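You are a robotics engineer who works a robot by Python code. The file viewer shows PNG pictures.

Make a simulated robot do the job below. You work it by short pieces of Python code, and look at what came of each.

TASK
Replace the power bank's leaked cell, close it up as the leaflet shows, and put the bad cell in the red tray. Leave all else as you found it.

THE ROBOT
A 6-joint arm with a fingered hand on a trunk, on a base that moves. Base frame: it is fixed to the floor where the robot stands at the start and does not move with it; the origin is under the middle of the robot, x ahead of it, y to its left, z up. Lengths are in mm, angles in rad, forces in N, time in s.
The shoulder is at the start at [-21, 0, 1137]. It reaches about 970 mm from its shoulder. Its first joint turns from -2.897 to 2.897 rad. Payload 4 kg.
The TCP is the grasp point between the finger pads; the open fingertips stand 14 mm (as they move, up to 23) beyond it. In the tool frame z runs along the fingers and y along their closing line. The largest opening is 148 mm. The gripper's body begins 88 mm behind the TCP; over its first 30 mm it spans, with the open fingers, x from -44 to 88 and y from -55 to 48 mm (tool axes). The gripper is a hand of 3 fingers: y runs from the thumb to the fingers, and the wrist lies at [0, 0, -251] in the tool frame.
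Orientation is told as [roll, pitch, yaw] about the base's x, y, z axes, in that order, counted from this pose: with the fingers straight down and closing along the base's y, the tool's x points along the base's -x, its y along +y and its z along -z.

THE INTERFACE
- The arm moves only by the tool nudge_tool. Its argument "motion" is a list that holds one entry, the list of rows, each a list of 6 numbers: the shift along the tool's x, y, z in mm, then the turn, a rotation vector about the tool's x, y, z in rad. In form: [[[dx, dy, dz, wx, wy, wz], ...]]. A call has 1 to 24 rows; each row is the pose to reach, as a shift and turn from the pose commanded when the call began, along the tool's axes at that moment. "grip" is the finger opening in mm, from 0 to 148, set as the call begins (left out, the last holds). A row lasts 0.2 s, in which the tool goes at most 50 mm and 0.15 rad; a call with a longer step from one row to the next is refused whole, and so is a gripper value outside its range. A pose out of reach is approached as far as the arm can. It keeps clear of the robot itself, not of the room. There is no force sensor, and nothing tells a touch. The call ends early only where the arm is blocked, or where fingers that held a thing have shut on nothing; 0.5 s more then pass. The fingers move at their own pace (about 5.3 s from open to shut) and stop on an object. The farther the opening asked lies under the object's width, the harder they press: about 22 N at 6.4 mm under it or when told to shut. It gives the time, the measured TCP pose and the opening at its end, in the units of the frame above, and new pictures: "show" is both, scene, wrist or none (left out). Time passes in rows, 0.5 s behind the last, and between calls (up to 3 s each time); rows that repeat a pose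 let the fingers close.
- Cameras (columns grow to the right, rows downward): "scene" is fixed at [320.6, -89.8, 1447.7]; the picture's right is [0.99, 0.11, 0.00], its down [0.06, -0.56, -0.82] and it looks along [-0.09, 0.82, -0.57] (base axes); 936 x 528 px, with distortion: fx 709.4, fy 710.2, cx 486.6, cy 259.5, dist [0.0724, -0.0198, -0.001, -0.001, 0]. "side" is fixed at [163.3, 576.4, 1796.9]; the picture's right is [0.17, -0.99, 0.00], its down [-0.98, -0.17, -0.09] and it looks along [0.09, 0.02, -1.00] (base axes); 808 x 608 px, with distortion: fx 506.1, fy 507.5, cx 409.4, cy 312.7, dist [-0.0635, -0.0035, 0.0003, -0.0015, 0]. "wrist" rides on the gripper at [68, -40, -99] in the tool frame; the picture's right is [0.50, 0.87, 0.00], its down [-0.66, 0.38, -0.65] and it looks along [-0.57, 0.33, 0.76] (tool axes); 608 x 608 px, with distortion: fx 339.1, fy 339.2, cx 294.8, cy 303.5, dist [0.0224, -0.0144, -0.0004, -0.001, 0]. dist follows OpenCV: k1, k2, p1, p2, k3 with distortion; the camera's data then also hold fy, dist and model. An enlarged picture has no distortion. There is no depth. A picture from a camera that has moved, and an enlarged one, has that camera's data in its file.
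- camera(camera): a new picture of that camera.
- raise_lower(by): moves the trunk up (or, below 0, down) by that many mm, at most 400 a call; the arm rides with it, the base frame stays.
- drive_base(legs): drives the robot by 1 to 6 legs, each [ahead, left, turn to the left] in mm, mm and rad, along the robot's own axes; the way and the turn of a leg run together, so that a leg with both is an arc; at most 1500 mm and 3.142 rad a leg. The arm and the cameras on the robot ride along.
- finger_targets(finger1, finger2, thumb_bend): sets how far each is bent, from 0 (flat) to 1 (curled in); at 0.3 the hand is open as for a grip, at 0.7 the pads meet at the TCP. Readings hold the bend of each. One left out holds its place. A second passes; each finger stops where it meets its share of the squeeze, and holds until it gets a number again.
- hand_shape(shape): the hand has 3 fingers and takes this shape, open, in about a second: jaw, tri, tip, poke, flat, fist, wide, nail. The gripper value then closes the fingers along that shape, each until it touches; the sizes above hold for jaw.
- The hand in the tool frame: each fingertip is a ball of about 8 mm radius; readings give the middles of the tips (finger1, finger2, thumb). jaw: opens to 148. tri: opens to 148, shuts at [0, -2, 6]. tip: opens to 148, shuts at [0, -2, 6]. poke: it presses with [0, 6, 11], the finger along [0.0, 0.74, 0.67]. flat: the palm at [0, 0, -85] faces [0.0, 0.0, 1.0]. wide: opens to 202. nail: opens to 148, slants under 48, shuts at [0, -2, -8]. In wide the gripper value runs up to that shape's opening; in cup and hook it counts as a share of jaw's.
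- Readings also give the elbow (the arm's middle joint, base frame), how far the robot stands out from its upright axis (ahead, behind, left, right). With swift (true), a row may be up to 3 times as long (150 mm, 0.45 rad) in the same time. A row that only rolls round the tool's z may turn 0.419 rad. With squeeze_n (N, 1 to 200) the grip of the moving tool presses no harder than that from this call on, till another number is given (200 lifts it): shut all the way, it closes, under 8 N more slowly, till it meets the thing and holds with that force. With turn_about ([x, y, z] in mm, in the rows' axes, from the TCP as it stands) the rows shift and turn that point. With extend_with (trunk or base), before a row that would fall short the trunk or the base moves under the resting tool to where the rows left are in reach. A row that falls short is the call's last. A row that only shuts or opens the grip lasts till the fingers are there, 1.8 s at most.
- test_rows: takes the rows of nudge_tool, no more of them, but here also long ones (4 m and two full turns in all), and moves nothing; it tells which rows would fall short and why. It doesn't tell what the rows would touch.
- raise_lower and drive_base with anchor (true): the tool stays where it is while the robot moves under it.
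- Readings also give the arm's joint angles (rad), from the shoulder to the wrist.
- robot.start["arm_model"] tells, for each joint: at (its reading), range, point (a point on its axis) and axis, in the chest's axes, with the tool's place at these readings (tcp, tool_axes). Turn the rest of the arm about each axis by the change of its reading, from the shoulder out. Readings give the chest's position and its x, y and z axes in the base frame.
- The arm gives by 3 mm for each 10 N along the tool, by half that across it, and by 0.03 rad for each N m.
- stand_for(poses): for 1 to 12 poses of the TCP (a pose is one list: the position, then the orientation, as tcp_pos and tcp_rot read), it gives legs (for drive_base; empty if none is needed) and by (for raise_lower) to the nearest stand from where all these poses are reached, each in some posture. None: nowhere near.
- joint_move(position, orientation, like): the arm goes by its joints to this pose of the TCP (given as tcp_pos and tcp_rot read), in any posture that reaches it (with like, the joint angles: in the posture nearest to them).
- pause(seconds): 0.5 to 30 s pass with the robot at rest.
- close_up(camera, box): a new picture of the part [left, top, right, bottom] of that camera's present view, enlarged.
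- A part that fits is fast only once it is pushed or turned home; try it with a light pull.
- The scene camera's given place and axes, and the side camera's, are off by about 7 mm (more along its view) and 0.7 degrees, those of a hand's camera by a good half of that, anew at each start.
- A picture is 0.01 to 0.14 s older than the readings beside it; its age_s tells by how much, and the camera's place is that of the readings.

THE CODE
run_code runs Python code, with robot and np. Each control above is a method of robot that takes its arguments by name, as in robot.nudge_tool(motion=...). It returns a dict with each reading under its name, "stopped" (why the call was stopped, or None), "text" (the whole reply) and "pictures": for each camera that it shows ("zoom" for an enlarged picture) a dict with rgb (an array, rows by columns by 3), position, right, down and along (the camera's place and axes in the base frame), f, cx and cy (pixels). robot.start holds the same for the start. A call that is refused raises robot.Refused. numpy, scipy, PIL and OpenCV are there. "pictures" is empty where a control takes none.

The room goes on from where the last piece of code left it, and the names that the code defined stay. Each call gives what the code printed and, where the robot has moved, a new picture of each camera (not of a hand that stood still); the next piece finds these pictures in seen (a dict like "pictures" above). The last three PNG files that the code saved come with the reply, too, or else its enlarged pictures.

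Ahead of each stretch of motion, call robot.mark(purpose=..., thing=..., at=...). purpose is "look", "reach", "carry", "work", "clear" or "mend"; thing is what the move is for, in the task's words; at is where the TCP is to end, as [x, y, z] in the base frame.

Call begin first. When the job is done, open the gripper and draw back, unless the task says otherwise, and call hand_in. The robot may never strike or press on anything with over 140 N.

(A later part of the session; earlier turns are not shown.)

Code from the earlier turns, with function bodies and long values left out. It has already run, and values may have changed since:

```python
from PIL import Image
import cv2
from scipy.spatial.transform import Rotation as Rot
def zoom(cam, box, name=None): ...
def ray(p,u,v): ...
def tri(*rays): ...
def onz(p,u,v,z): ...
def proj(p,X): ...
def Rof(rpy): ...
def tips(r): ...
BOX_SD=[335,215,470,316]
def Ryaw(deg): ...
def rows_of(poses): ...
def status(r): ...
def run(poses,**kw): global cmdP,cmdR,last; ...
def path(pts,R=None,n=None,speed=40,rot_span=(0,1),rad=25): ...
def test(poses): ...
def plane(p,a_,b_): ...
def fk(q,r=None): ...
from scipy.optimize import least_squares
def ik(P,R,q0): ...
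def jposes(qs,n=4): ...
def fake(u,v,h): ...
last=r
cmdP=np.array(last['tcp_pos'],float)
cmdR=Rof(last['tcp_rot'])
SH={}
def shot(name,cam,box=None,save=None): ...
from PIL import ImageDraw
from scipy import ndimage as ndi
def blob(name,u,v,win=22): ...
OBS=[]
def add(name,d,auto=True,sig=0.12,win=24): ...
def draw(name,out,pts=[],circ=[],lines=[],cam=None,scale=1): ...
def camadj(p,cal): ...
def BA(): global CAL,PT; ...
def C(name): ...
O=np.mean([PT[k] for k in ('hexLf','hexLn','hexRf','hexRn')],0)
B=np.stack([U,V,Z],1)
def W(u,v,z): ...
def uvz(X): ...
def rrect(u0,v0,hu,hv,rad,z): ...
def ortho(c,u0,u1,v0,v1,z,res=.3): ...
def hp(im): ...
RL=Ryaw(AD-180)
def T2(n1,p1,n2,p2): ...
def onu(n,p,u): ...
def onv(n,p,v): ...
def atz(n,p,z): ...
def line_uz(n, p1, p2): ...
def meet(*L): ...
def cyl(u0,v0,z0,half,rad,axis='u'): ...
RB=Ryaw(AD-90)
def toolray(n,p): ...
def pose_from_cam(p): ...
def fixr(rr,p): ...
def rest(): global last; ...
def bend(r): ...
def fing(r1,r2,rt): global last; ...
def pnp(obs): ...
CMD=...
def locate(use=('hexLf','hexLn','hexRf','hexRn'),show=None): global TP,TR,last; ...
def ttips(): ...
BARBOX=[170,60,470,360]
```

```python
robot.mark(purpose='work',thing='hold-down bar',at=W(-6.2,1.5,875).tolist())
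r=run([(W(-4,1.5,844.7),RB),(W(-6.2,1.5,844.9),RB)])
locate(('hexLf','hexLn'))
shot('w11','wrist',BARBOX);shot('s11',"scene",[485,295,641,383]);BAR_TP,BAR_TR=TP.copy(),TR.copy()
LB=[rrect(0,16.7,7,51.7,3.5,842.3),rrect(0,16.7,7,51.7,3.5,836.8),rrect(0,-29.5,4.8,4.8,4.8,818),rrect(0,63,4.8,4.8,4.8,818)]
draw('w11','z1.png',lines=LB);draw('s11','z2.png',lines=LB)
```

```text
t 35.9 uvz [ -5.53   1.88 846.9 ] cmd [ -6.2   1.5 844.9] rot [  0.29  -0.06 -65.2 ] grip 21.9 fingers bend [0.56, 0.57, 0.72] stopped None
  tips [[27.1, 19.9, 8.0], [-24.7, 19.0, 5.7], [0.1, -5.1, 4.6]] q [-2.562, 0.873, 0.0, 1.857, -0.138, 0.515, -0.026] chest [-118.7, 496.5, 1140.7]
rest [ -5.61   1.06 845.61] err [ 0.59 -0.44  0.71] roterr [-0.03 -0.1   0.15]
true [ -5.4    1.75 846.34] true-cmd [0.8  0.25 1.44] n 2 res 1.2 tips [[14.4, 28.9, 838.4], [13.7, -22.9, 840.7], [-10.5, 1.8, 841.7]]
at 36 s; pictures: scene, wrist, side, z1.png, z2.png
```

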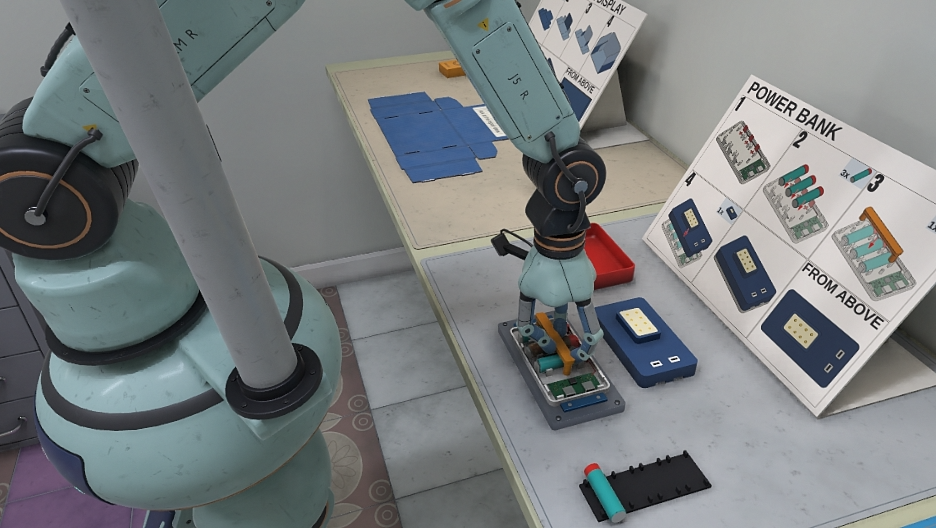

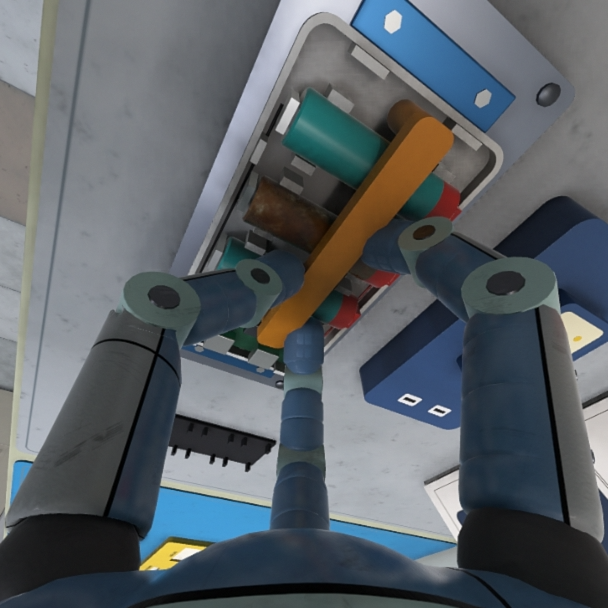

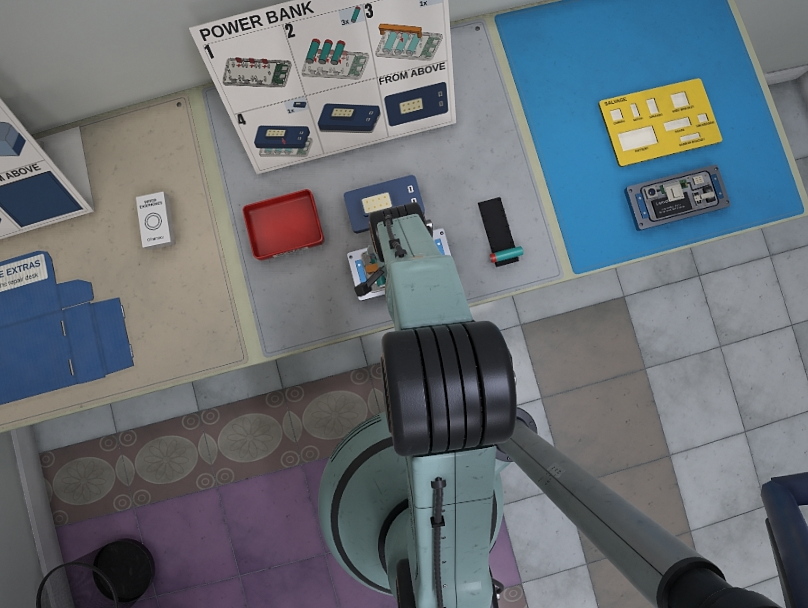

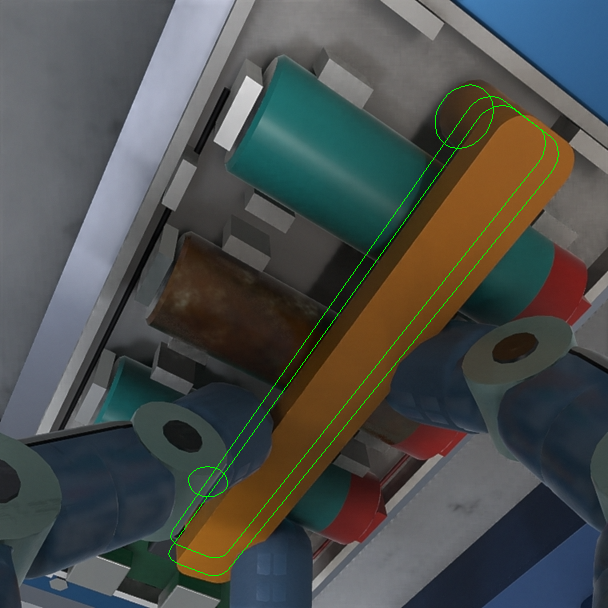

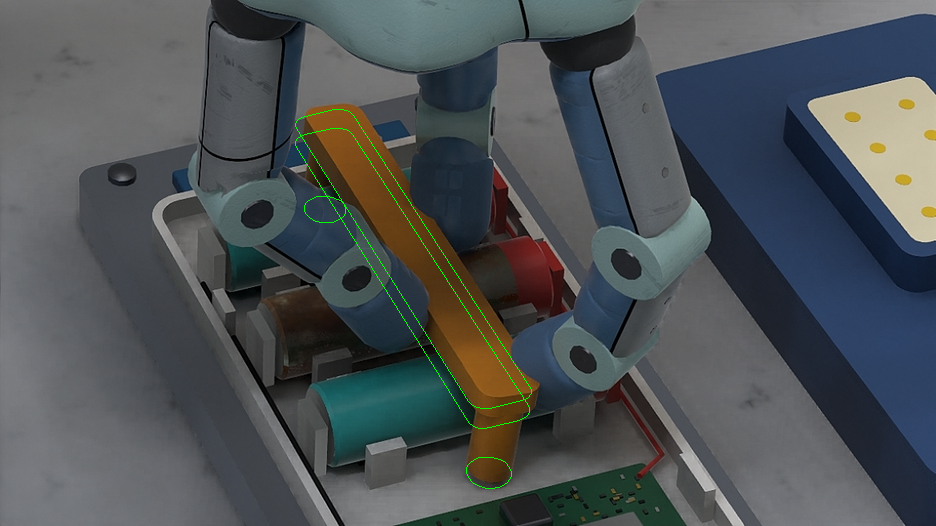

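```python
r=run([(W(-6+min(dz,10)*.07,1.5,845+dz),RB) for dz in (1,3,5,8,11,15,21,27,30)])
locate(('hexLf','hexLn'))
shot('w12','wrist',BARBOX,'z1.png');shot('s12',"scene",[480,280,660,381],'z2.png')
```

```text
t 38.1 uvz [ -4.44   1.39 875.3 ] cmd [ -5.3   1.5 875. ] rot [  0.06   0.   -65.37] grip 20.4 fingers bend [0.56, 0.56, 0.7] stopped None
  tips [[27.3, 18.4, 8.0], [-24.1, 24.4, 6.3], [0.6, -2.6, 2.3]] q [-2.566, 0.812, 0.0, 1.859, -0.122, 0.576, -0.037] chest [-119.1, 496.7, 1140.7]
rest [ -6.34   0.87 875.25] err [-1.04 -0.63  0.25] roterr [-0.07  0.04  0.04]
true [ -5.62   2.03 876.2 ] true-cmd [-0.32  0.53  1.2 ] n 2 res 1.6 tips [[12.8, 29.3, 868.2], [18.8, -22.1, 869.9], [-8.2, 2.6, 873.9]]
at 38 s; pictures: scene, wrist, side, z1.png, z2.png
```

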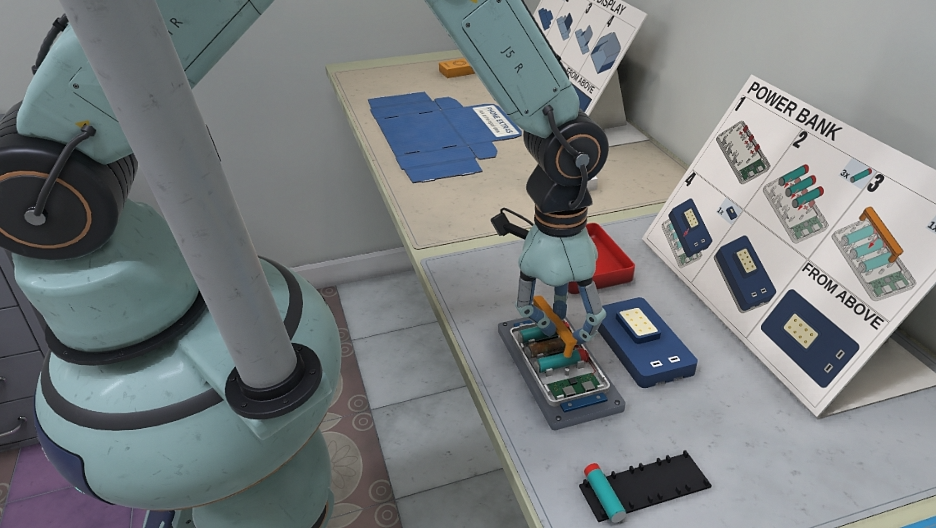

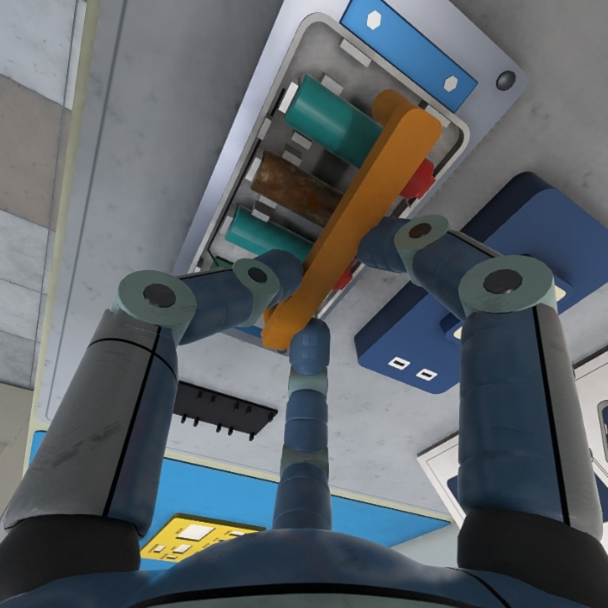

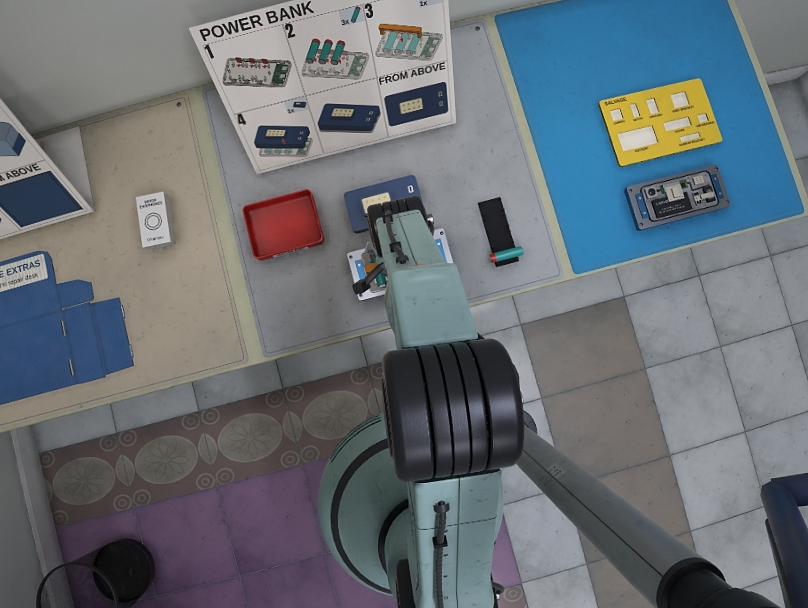

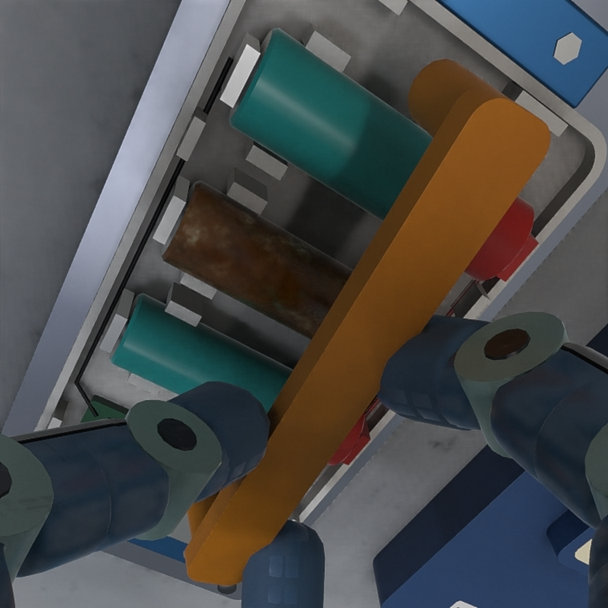

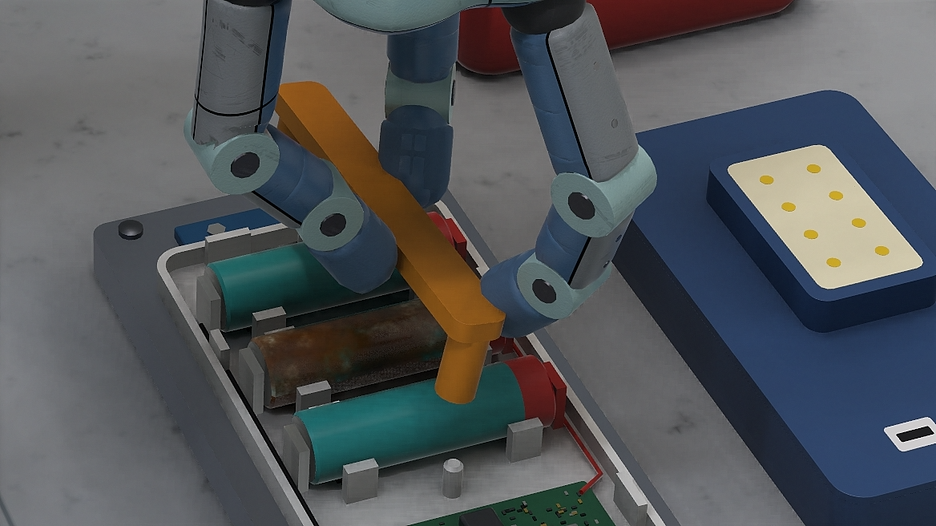

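```python
from scipy.spatial import ConvexHull
def bar_parts(d=None):
    hw,hl,rad,th,sp,lr,H=d if d is not None else BARD
    top=[]
    for k,(su,sv) in enumerate([(1,1),(-1,1),(-1,-1),(1,-1)]):
        for t in np.linspace(0,np.pi/2,6)+k*np.pi/2:
            for z in (H,H-th): top.append([su*(hw-rad)+rad*np.cos(t),sv*(hl-rad)+rad*np.sin(t),z])
    legs=[np.array([[lr*np.cos(t),s*sp+lr*np.sin(t),z] for t in np.linspace(0,2*np.pi,28,endpoint=False) for z in (0,H-th)]) for s in (1,-1)]
    return [np.array(top)]+legs
def sdist(c,parts,pts):
    out=[]
    for P in parts:
        eq=ConvexHull(proj(c,P)).equations;out.append((pts@eq[:,:2].T+eq[:,2]).max(1))
    return np.min(out,0)
def orange(name):
    im=ndi.gaussian_filter(SH[name]['rgb'].astype(np.float32),(.8,.8,0));hsv=cv2.cvtColor(im/255,cv2.COLOR_RGB2HSV)
    return ndi.binary_opening((hsv[...,0]>22)&(hsv[...,0]<48)&(hsv[...,1]>.48)&(hsv[...,2]>.13),iterations=2)
def edgepts(name,mask,parts,tol=5,nofing=True):
    c=C(name);cs,_=cv2.findContours(cv2.resize(mask.astype('uint8'),None,fx=3,fy=3,interpolation=cv2.INTER_NEAREST),cv2.RETR_EXTERNAL,cv2.CHAIN_APPROX_NONE)
    pts=(np.vstack([k[::9,0] for k in cs if len(k)>150])+.5)/3-.5;h,w=mask.shape
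    pts=pts[(pts>4).all(1)&(pts[:,0]<w-5)&(pts[:,1]<h-5)]
    sc=c['f']/np.linalg.norm(np.vstack(parts).mean(0)-c['position'])
    hsv=cv2.cvtColor(ndi.gaussian_filter(SH[name]['rgb'].astype(np.float32),(1,1,0))/255,cv2.COLOR_RGB2HSV)
    blue=ndi.binary_dilation(ndi.binary_opening((hsv[...,0]>198)&(hsv[...,0]<235)&(hsv[...,1]>.25),iterations=2),iterations=6)
    ok=np.abs(sdist(c,parts,pts))/sc<tol
    if nofing: ok&=~blue[pts[:,1].round().astype(int),pts[:,0].round().astype(int)]
    return c,pts[ok],sc
def place(parts,x): 
    R=B@Rot.from_rotvec(np.radians(x[3:6])).as_matrix();return [W(*x[:3])+P@R.T for P in parts]
def fit(names,partsf,maskf,x0,tols=(5,1.5,.7),dims=None,out='z1.png',prior=None):
    x=np.array(x0,float)
    if dims is not None: x=np.r_[x,dims]
    mk=lambda x:place(partsf(x[6:]) if dims is not None else partsf(),x)
    for tol in tols:
        E=[edgepts(n,maskf(n),mk(x),tol) for n in names]
        def f(x):
            P=mk(x);return np.r_[np.concatenate([sdist(c,P,p)/sc for c,p,sc in E]),prior(x) if prior else []]
        s=least_squares(f,x,loss='cauchy',f_scale=tol/4,diff_step=None,x_scale=1.0);x=s.x
    ims=[]
    for n,(c,p,sc) in zip(names,E):
        im=Image.fromarray(SH[n]['rgb']);d_=ImageDraw.Draw(im)
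        for P in mk(x):
            q=proj(c,P);q=q[ConvexHull(q).vertices];d_.line([tuple(a) for a in np.vstack([q,q[:1]])],fill='lime')
        for a in p: d_.point(tuple(a),fill='magenta')
        ims.append(im)
    if out:
        im=Image.new('RGB',(sum(i.width for i in ims),max(i.height for i in ims)));x_=0
        for i in ims: im.paste(i,(x_,0));x_+=i.width
        im.save(out)
    print('fit',x,'mad',np.median(np.abs(s.fun)).round(3),[len(e[1]) for e in E]);return x
BARD=[7,51.7,3.5,5.5,46.3,4.8,24.3]
x=fit(['w8b','w8a','s6z','w6b'],bar_parts,orange,[0,16.7,818,0,0,0],tols=(1.5,.7),dims=BARD,out='z2.png',prior=lambda x:x[3:6]*.5)
BARD=x[6:];BAR_HOME=x[:6].copy()
xb=fit(['w12','s12'],bar_parts,orange,[-2,16.7,849,0,11,6])
```

```text
fit [ -0.11  16.72 818.34   0.18   0.34  -0.03   6.86  51.99   3.66   5.28
  46.95   4.49  23.93] mad 0.146 [392, 298, 315, 349]
fit [ -4.48  17.01 850.92  -0.49  12.34   3.94] mad 0.126 [403, 153]
at 38 s; pictures: z1.png
```

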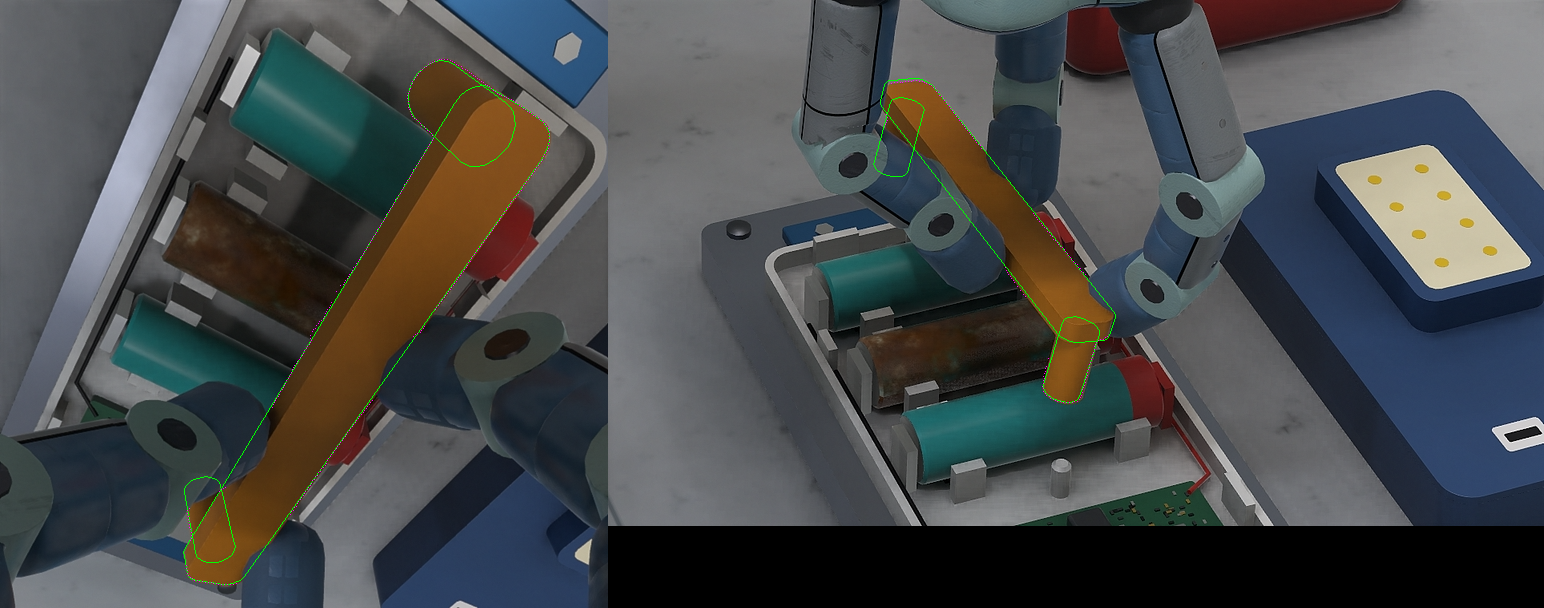

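```python
def objT(x): return W(*x[:3]),B@Rot.from_rotvec(np.radians(x[3:6])).as_matrix()
def hand_for(xnow,xgoal):
    """commanded hand pose that takes the held thing from pose xnow to xgoal"""
    p0,r0=objT(xnow);p1,r1=objT(xgoal);D=r1@r0.T
    return p1+D@(cmdP-p0),D@cmdR
TZ=803.3
P,R=hand_for(xb,[122,-145,TZ+5,0,7,2]);print(uvz(P))
robot.mark(purpose='carry',thing='hold-down bar',at=P.tolist())
ps=path([W(40,-90,880),P+[0,0,35],P],R,speed=32,rad=40);print(test(ps))
r=run(ps)
locate(())
shot('w13','wrist',BARBOX);shot('s13',"scene",[600,350,780,451])
xb=fit(['w13','s13'],bar_parts,orange,[122,-145,TZ+5,0,7,2],out=None)
last=robot.finger_targets(thumb_bend=float(bend(11)));status(last)
locate(())
shot('w14','wrist',BARBOX);shot('s14',"scene",[600,350,780,451])
xb=fit(['w14','s14'],bar_parts,orange,xb)
```

```text
[ 118.41 -160.63  832.05]
every row is in reach
t 40.5 uvz [ 116.12 -161.76  832.6 ] cmd [ 118.41 -160.63  832.05] rot [  5.33   0.46 -67.44] grip 21.9 fingers bend [0.56, 0.58, 0.7] stopped None
  tips [[27.0, 20.2, 7.6], [-24.4, 19.0, 5.6], [0.3, -5.7, 5.8]] q [-2.321, 1.155, 0.0, 1.223, -0.073, 0.763, -0.298] chest [-119.0, 496.6, 1140.7]
rest [ 116.93 -160.54  832.34] err [-1.49  0.09  0.3 ] roterr [-0.12  0.18 -0.21]
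true [ 117.42 -160.59  832.9 ] true-cmd [-0.99  0.04  0.85] n 0 res 0.0 tips [[139.2, -134.3, 827.3], [135.9, -185.7, 828.8], [112.3, -160.0, 826.6]]
fit [ 125.3  -145.03  807.22    0.8    -1.3    -2.56] mad 0.108 [388, 170]
t 41.8 uvz [ 115.98 -161.58  832.7 ] cmd [ 118.41 -160.63  832.05] rot [  5.33   0.46 -67.55] grip 21.0 fingers bend [0.58, 0.58, 0.7] stopped None
  tips [[25.3, 16.0, 7.9], [-24.3, 17.0, 6.1], [0.9, -9.9, 6.9]] q [-2.321, 1.154, 0.0, 1.225, -0.073, 0.761, -0.298] chest [-119.0, 496.6, 1140.7]
rest [ 116.78 -160.38  832.43] err [-1.63  0.25  0.38] roterr [-0.15  0.12 -0.22]
true [ 117.35 -160.51  832.94] true-cmd [-1.07  0.12  0.89] n 0 res 0.0 tips [[134.9, -135.8, 826.7], [133.9, -185.4, 828.2], [108.2, -159.2, 825.2]]
fit [ 122.68 -145.72  806.54   -0.13   -6.42   -0.9 ] mad 0.139 [385, 161]
at 42 s; pictures: scene, wrist, side, z1.png
```

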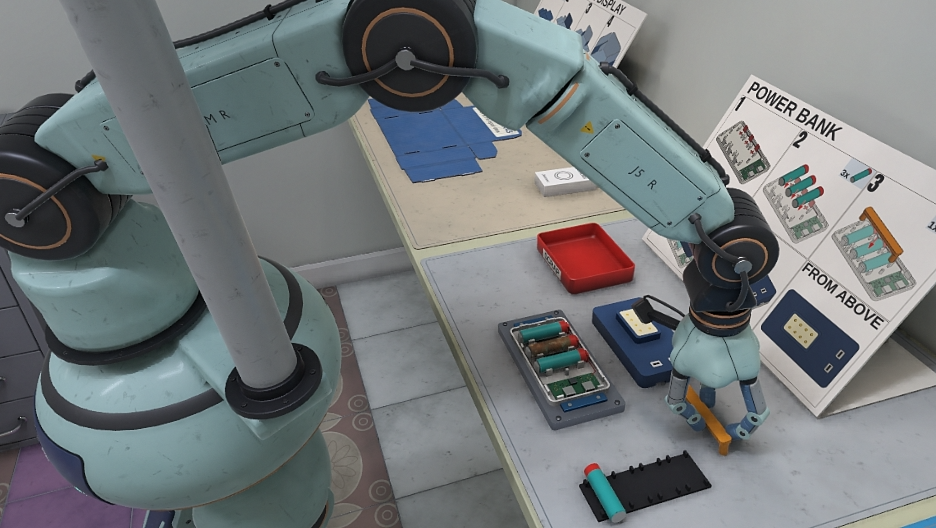

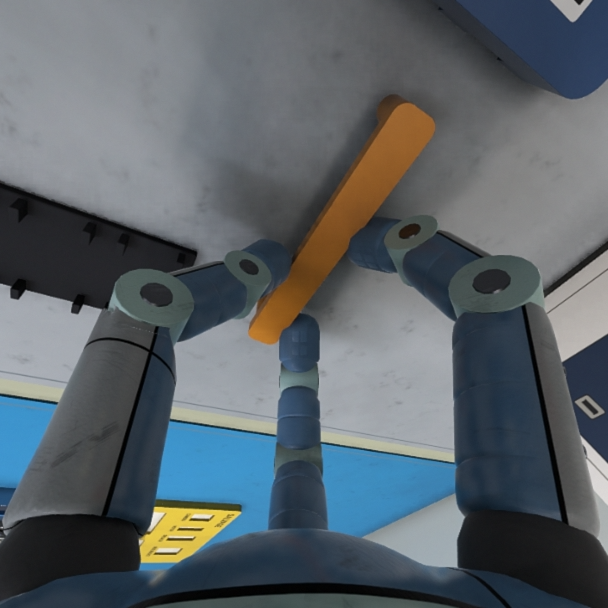

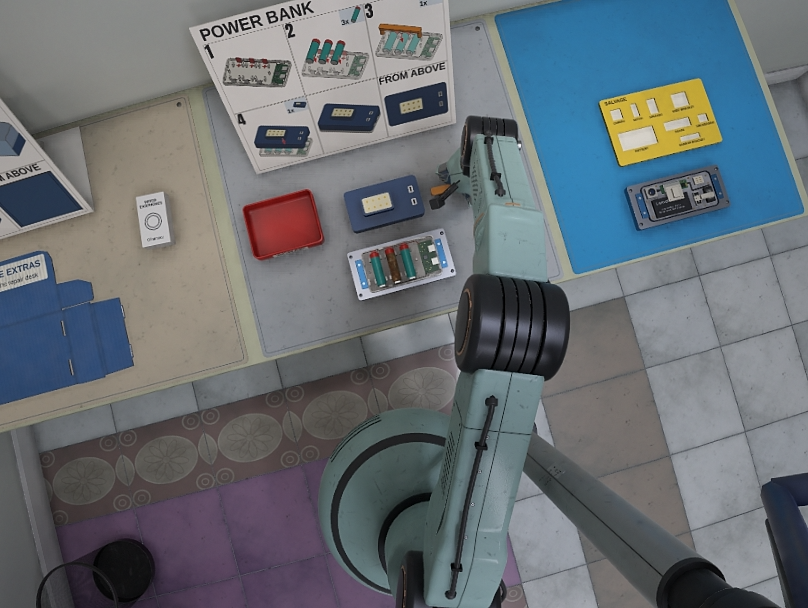

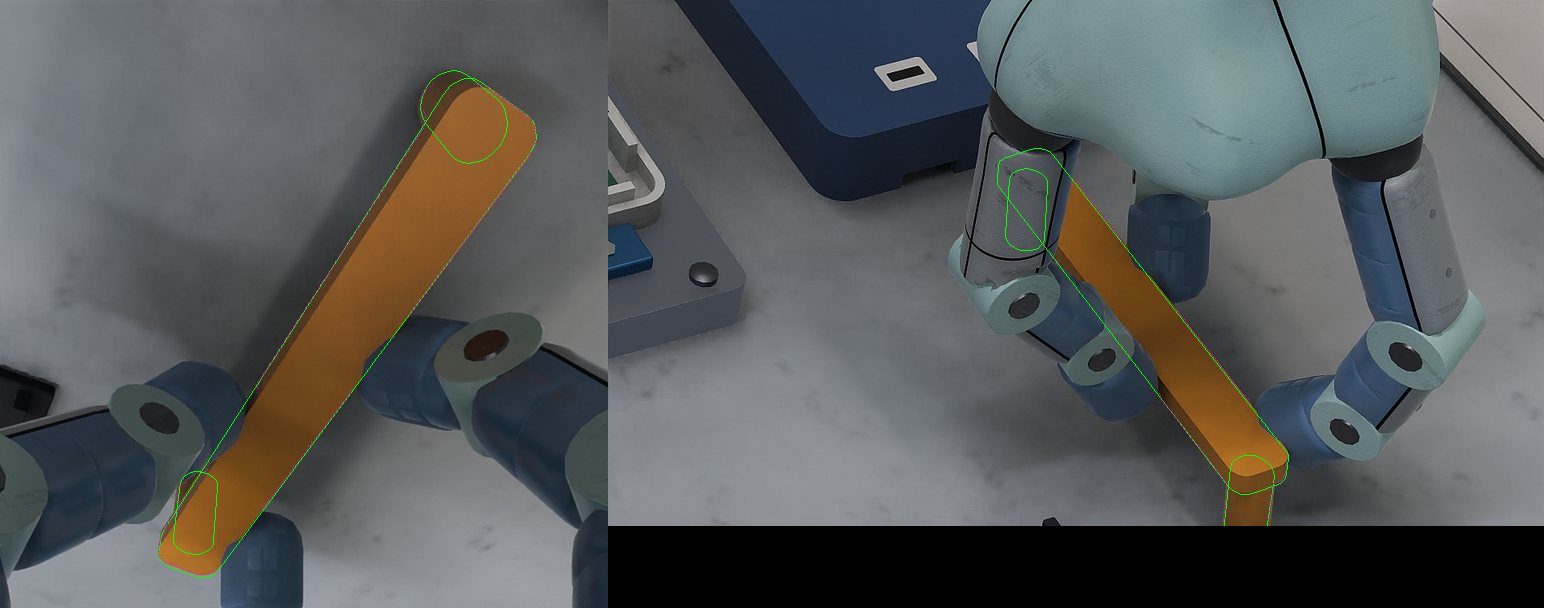

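```python
shot('d14','side',BOX_SD,'z2.png');shot('s14b',"scene",[485,305,641,393],'z3.png')
P,R=hand_for(xb,[122.5,-145.7,TZ-0.1,0,0.5,0]);print(uvz(P))
robot.mark(purpose='carry',thing='hold-down bar',at=P.tolist())
r=run(path([P+[0,0,2],P],R,n=4,rot_span=(0,.7),rad=1))
locate(())
shot('w15','wrist',BARBOX);shot('s15',"scene",[620,370,800,471])
xb=fit(['w15','s15'],bar_parts,orange,[122.5,-145.7,TZ,0,0.5,0])
```

```text
[ 121.57 -160.71  828.99]
t 43.0 uvz [ 119.55 -158.82  830.4 ] cmd [ 121.57 -160.71  828.99] rot [ -1.49   0.69 -66.63] grip 21.2 fingers bend [0.58, 0.58, 0.69] stopped None
  tips [[22.7, 18.1, 7.8], [-26.8, 14.1, 5.9], [0.6, -10.3, 5.7]] q [-2.339, 1.25, 0.0, 1.026, -0.099, 0.983, -0.286] chest [-119.2, 496.6, 1140.7]
rest [ 119.61 -160.38  830.4 ] err [-1.96  0.33  1.42] roterr [ 0.33 -0.09 -0.08]
true [ 120.34 -160.54  830.39] true-cmd [-1.23  0.17  1.41] n 0 res 0.0 tips [[138.7, -138.1, 822.4], [133.7, -187.5, 823.7], [109.9, -159.6, 825.0]]
fit [ 122.33 -146.84  805.94   -0.81    3.12   -6.77] mad 0.085 [349, 173]
at 43 s; pictures: scene, wrist, side, z2.png, z3.png, z1.png
```

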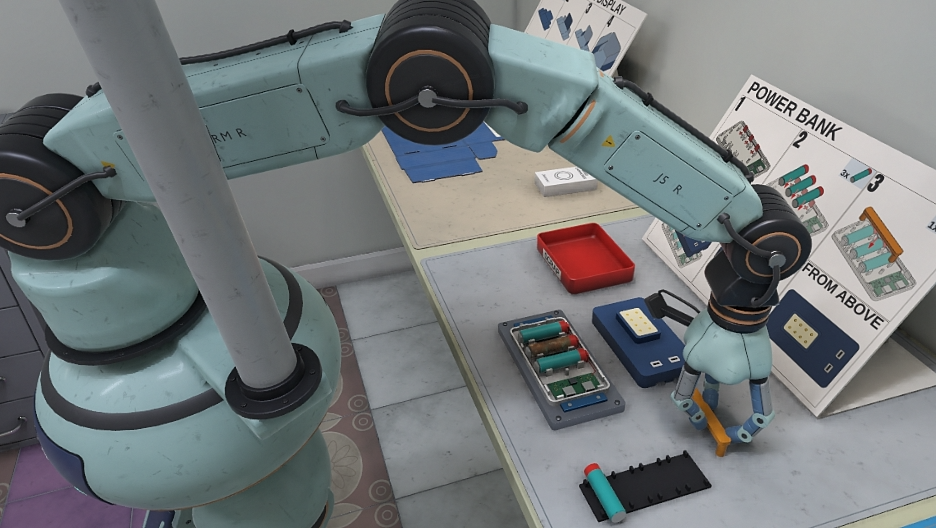

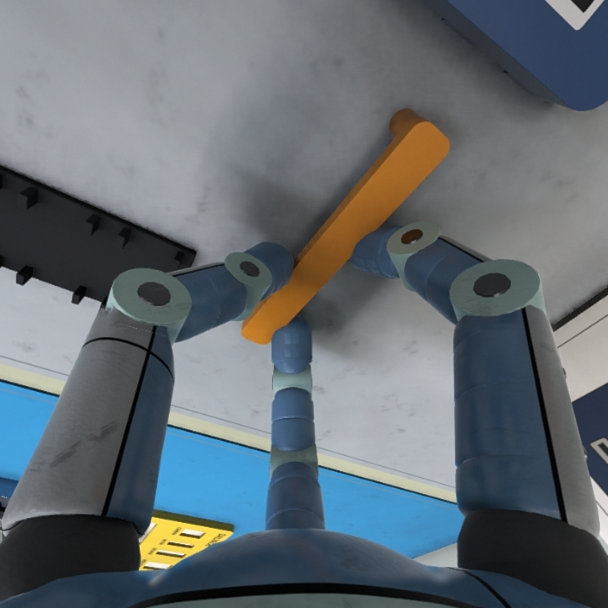

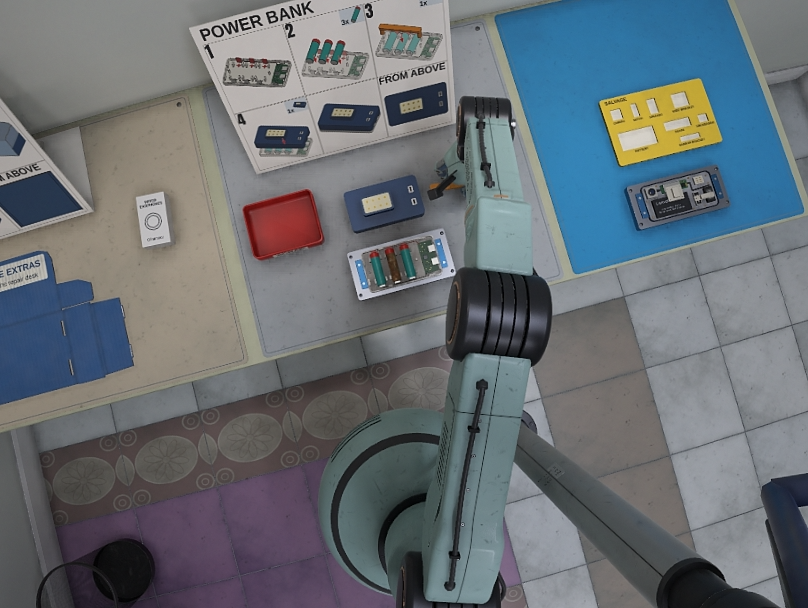

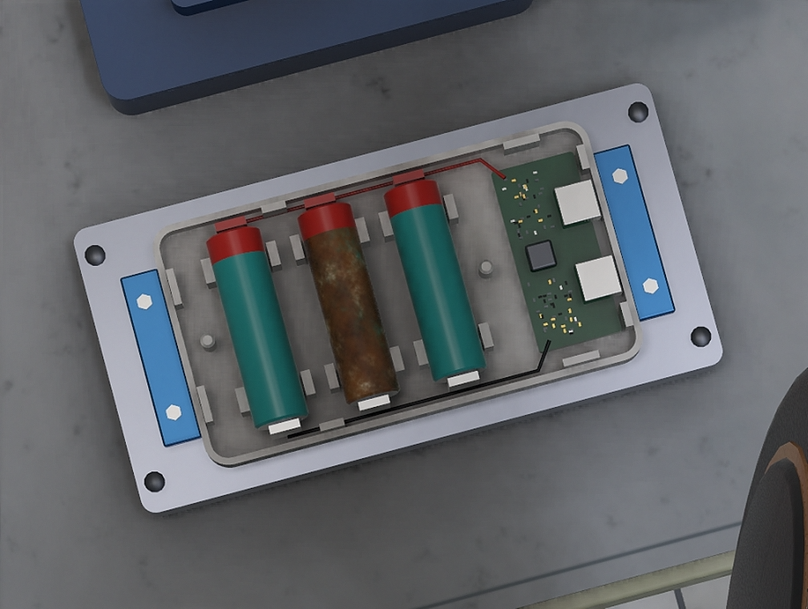

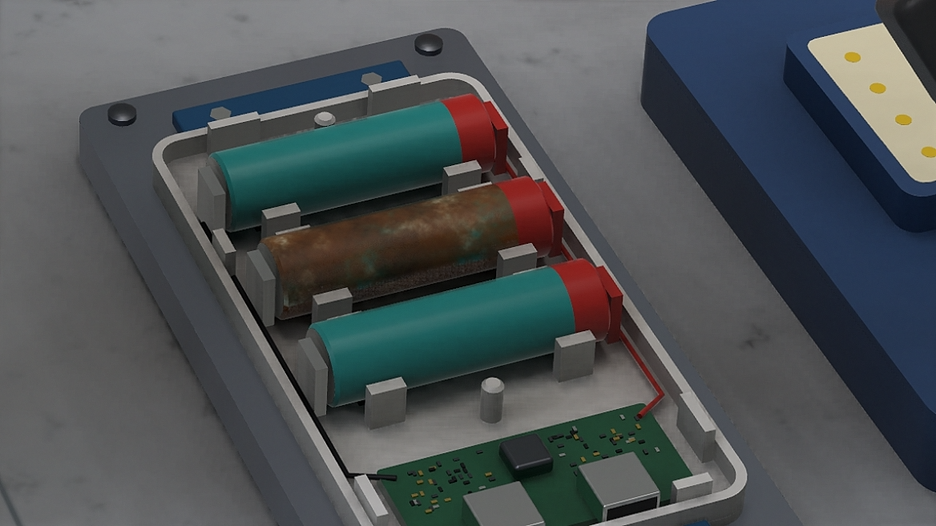

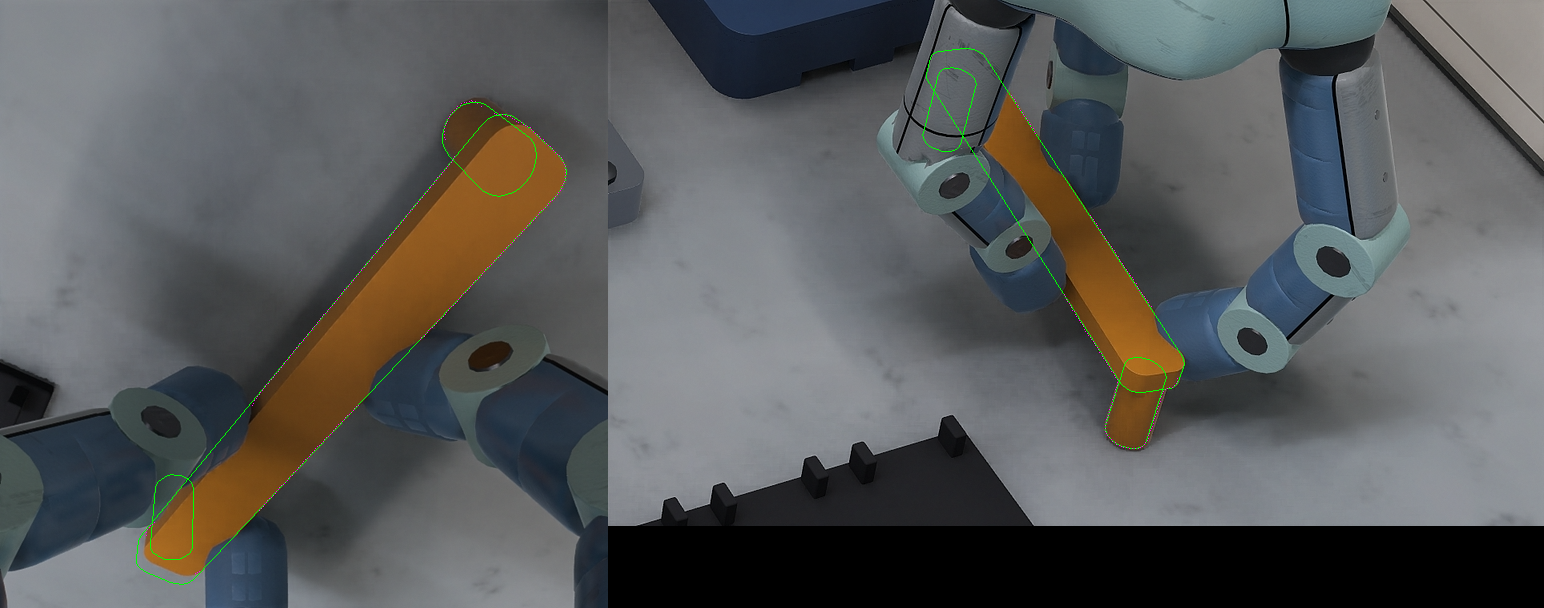

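```python
x1=fit(['w15'],bar_parts,orange,xb+[0,2,-2,0,0,0],tols=(6,3,1.5,.7),out=None)
x2=fit(['s15','w15'],bar_parts,orange,x1,tols=(3,1.5),out=None)
if x1[2]<805.3:
    robot.mark(purpose='clear',thing='hold-down bar',at=(cmdP+[0,0,40]).tolist())
    fing(38,38,19)
    locate(())
    shot('w16','wrist',BARBOX);shot('s16',"scene",[620,370,800,471])
    xb=fit(['w16','s16'],bar_parts,orange,x1,tols=(6,3,1.5,.7))
```

```text
fit [ 123.1  -146.1   804.3     1.27    3.01   -5.8 ] mad 0.067 [385]
fit [ 122.35 -146.82  805.97   -0.77    3.07   -6.73] mad 0.099 [173, 384]
t 44.1 uvz [ 119.68 -158.77  830.1 ] cmd [ 121.57 -160.71  828.99] rot [ -1.49   0.69 -66.63] grip 36.8 fingers bend [0.53, 0.53, 0.63] stopped None
  tips [[33.9, 19.4, 6.3], [-34.7, 19.9, 5.9], [-0.4, -19.5, 6.0]] q [-2.339, 1.25, 0.0, 1.026, -0.101, 0.981, -0.286] chest [-119.1, 496.6, 1140.7]
rest [ 119.72 -160.31  830.09] err [-1.85  0.4   1.1 ] roterr [ 0.26 -0.09 -0.07]
 tips uvz [[139.6, -126.7, 823.7], [138.7, -195.3, 823.2], [100.1, -160.2, 824.6]]
rest [ 119.72 -160.31  830.09] err [-1.85  0.4   1.1 ] roterr [ 0.26 -0.09 -0.07]
true [ 120.4  -160.51  830.24] true-cmd [-1.18  0.2   1.25] n 0 res 0.0 tips [[140.3, -126.9, 823.9], [139.4, -195.5, 823.3], [100.7, -160.4, 824.7]]
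fit [ 121.58 -145.06  804.67    0.29    0.14   -5.99] mad 0.093 [411, 278]
at 44 s; pictures: scene, wrist, side, z1.png
```

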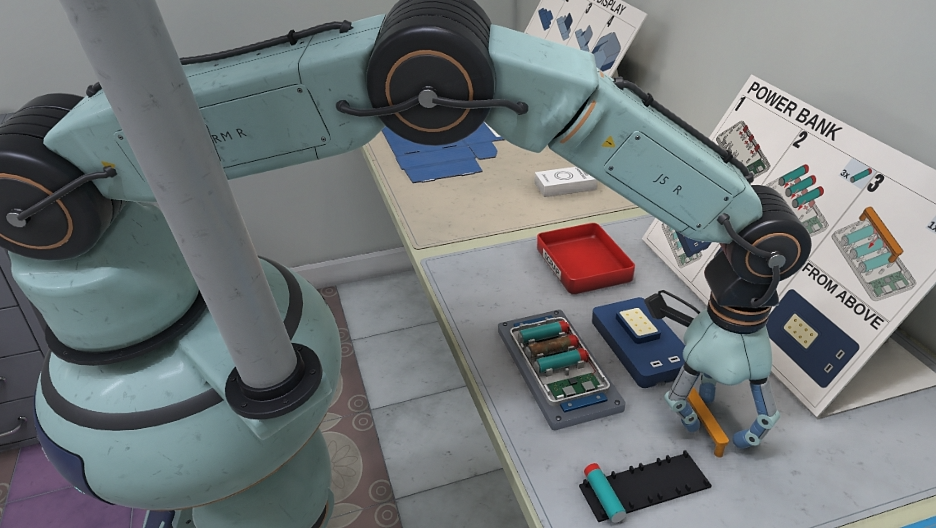

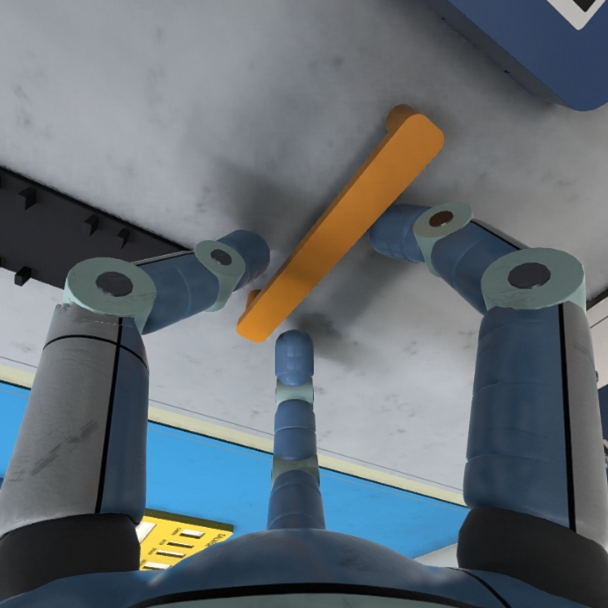

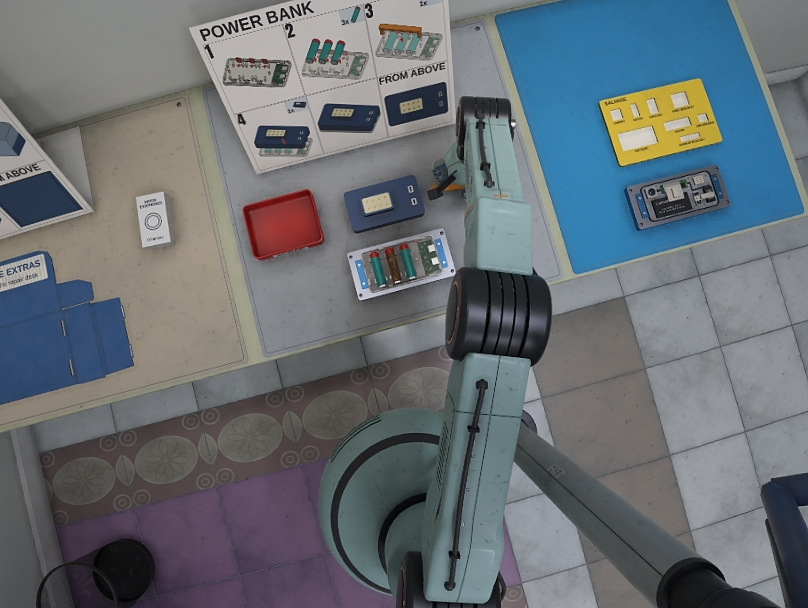

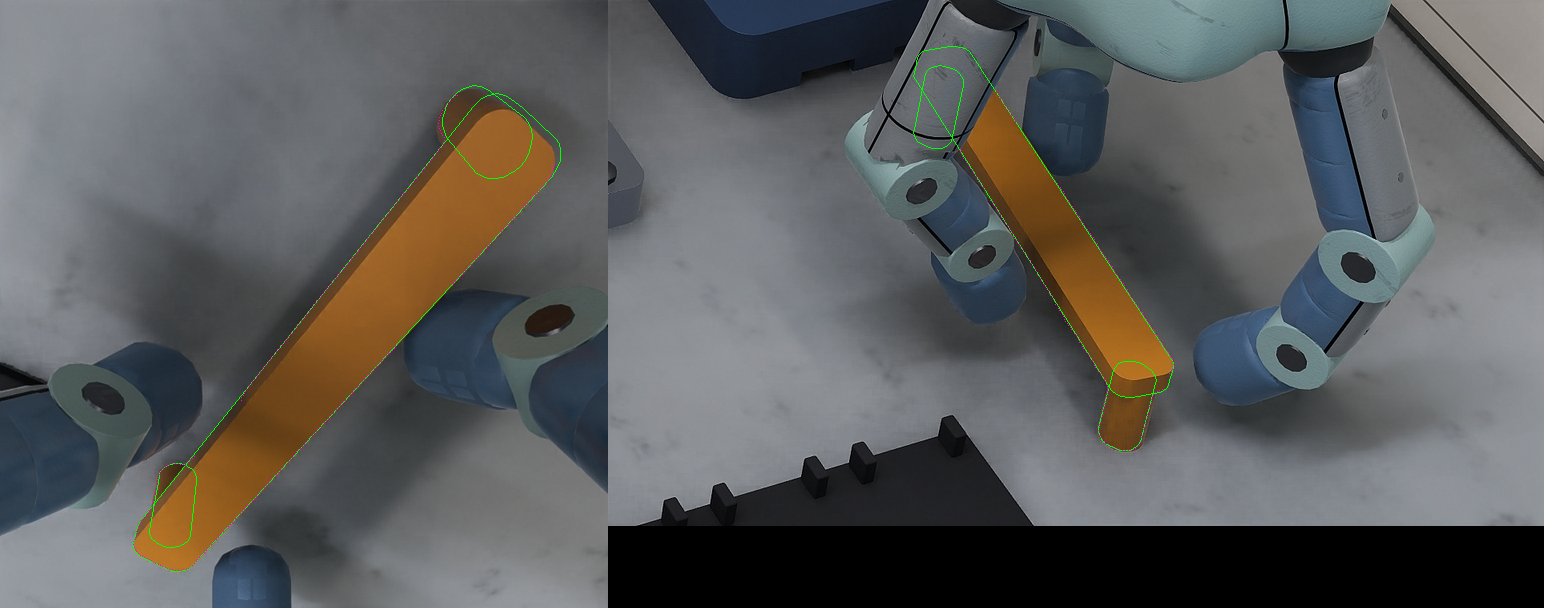

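```python
BAR_TAB=xb.copy()
for p in [(290,238),(299,236),(305,259),(296,261),(355,220),(364,218),(370,241),(361,243),(301,371),(309,369),(315,393),(390,349),(398,347),(404,370)]: print(atz('d14',p,828.6)[:2],end=' ')
print('\npins',T2('d14',(486.5,267),'s14b',(492.5,384)),T2('d14',(207.5,341),'s14b',(324,117)))
robot.mark(purpose='clear',thing='hold-down bar',at=(cmdP+[0,0,30]).tolist())
r=run(path([cmdP+W(1.5,0,30)-O],speed=14))
robot.mark(purpose='reach',thing='leaked cell',at=W(0.4,11.7,852).tolist())
r=run(path([W(95,-120,885),W(0.4,11.7,880),W(0.4,11.7,852)],RL,speed=30,rad=30,rot_span=(0,.95)),grip=24)
locate(show='z3.png')
shot('w17','wrist',[160,140,440,420]);shot('s17',"scene",[485,295,641,383])
LC=sum([cyl(-.5,v,827.1,32,9) for v in (-13.3,16.7,46.7)],[])
draw('w17','z1.png',circ=[(X,8) for X in ttips()],lines=LC,scale=2);draw('s17','z2.png',circ=[(X,8) for X in ttips()],lines=LC)
```

```text
[25.1  29.38] [24.98 26.38] [17.12 26.42] [17.24 29.42] [25.39  7.37] [25.28  4.36] [17.41  4.42] [17.53  7.42] [-18.22  37.04] [-18.26  34.36] [-26.37  34.48] [-18.69   7.24] [-18.73   4.56] [-26.53   4.61] 
pins (array([ -0.19, -30.24, 827.  ]), 0.2) (array([ -0.35,  63.92, 827.  ]), 0.21)
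t 45.3 uvz [ 123.06 -160.76  859.2 ] cmd [ 123.07 -160.71  858.99] rot [ -1.49   0.69 -66.63] grip 36.3 fingers bend [0.53, 0.53, 0.64] stopped None
  tips [[34.1, 19.3, 5.3], [-34.5, 19.8, 6.5], [-0.4, -19.5, 6.0]] q [-2.342, 1.21, 0.0, 1.018, -0.098, 1.03, -0.288] chest [-119.0, 496.6, 1140.7]
t 48.9 uvz [ -0.39  10.97 852.9 ] cmd [  0.4  11.7 852. ] rot [  -0.17   -0.06 -155.44] grip 23.6 jaw bend [0.63, 0.64, 0.63] stopped None
  tips [[17.4, 10.4, 6.3], [-16.5, 8.5, 5.7], [0.1, -20.3, 6.1]] q [-2.583, 0.867, 0.0, 1.836, -0.12, 0.545, 1.552] chest [-119.1, 496.6, 1140.7]
rest [ -0.4   10.82 854.46] err [-0.8  -0.88  2.46] roterr [-0.04  0.11  0.14]
skip hexRf 4428.3
true [ -0.05  11.26 854.47] true-cmd [-0.45 -0.44  2.47] n 3 res 0.9 tips [[17.4, 0.9, 848.1], [-16.5, 2.7, 848.8], [-0.0, 31.6, 848.4]]
at 49 s; pictures: scene, wrist, side, z3.png, z1.png, z2.png
```

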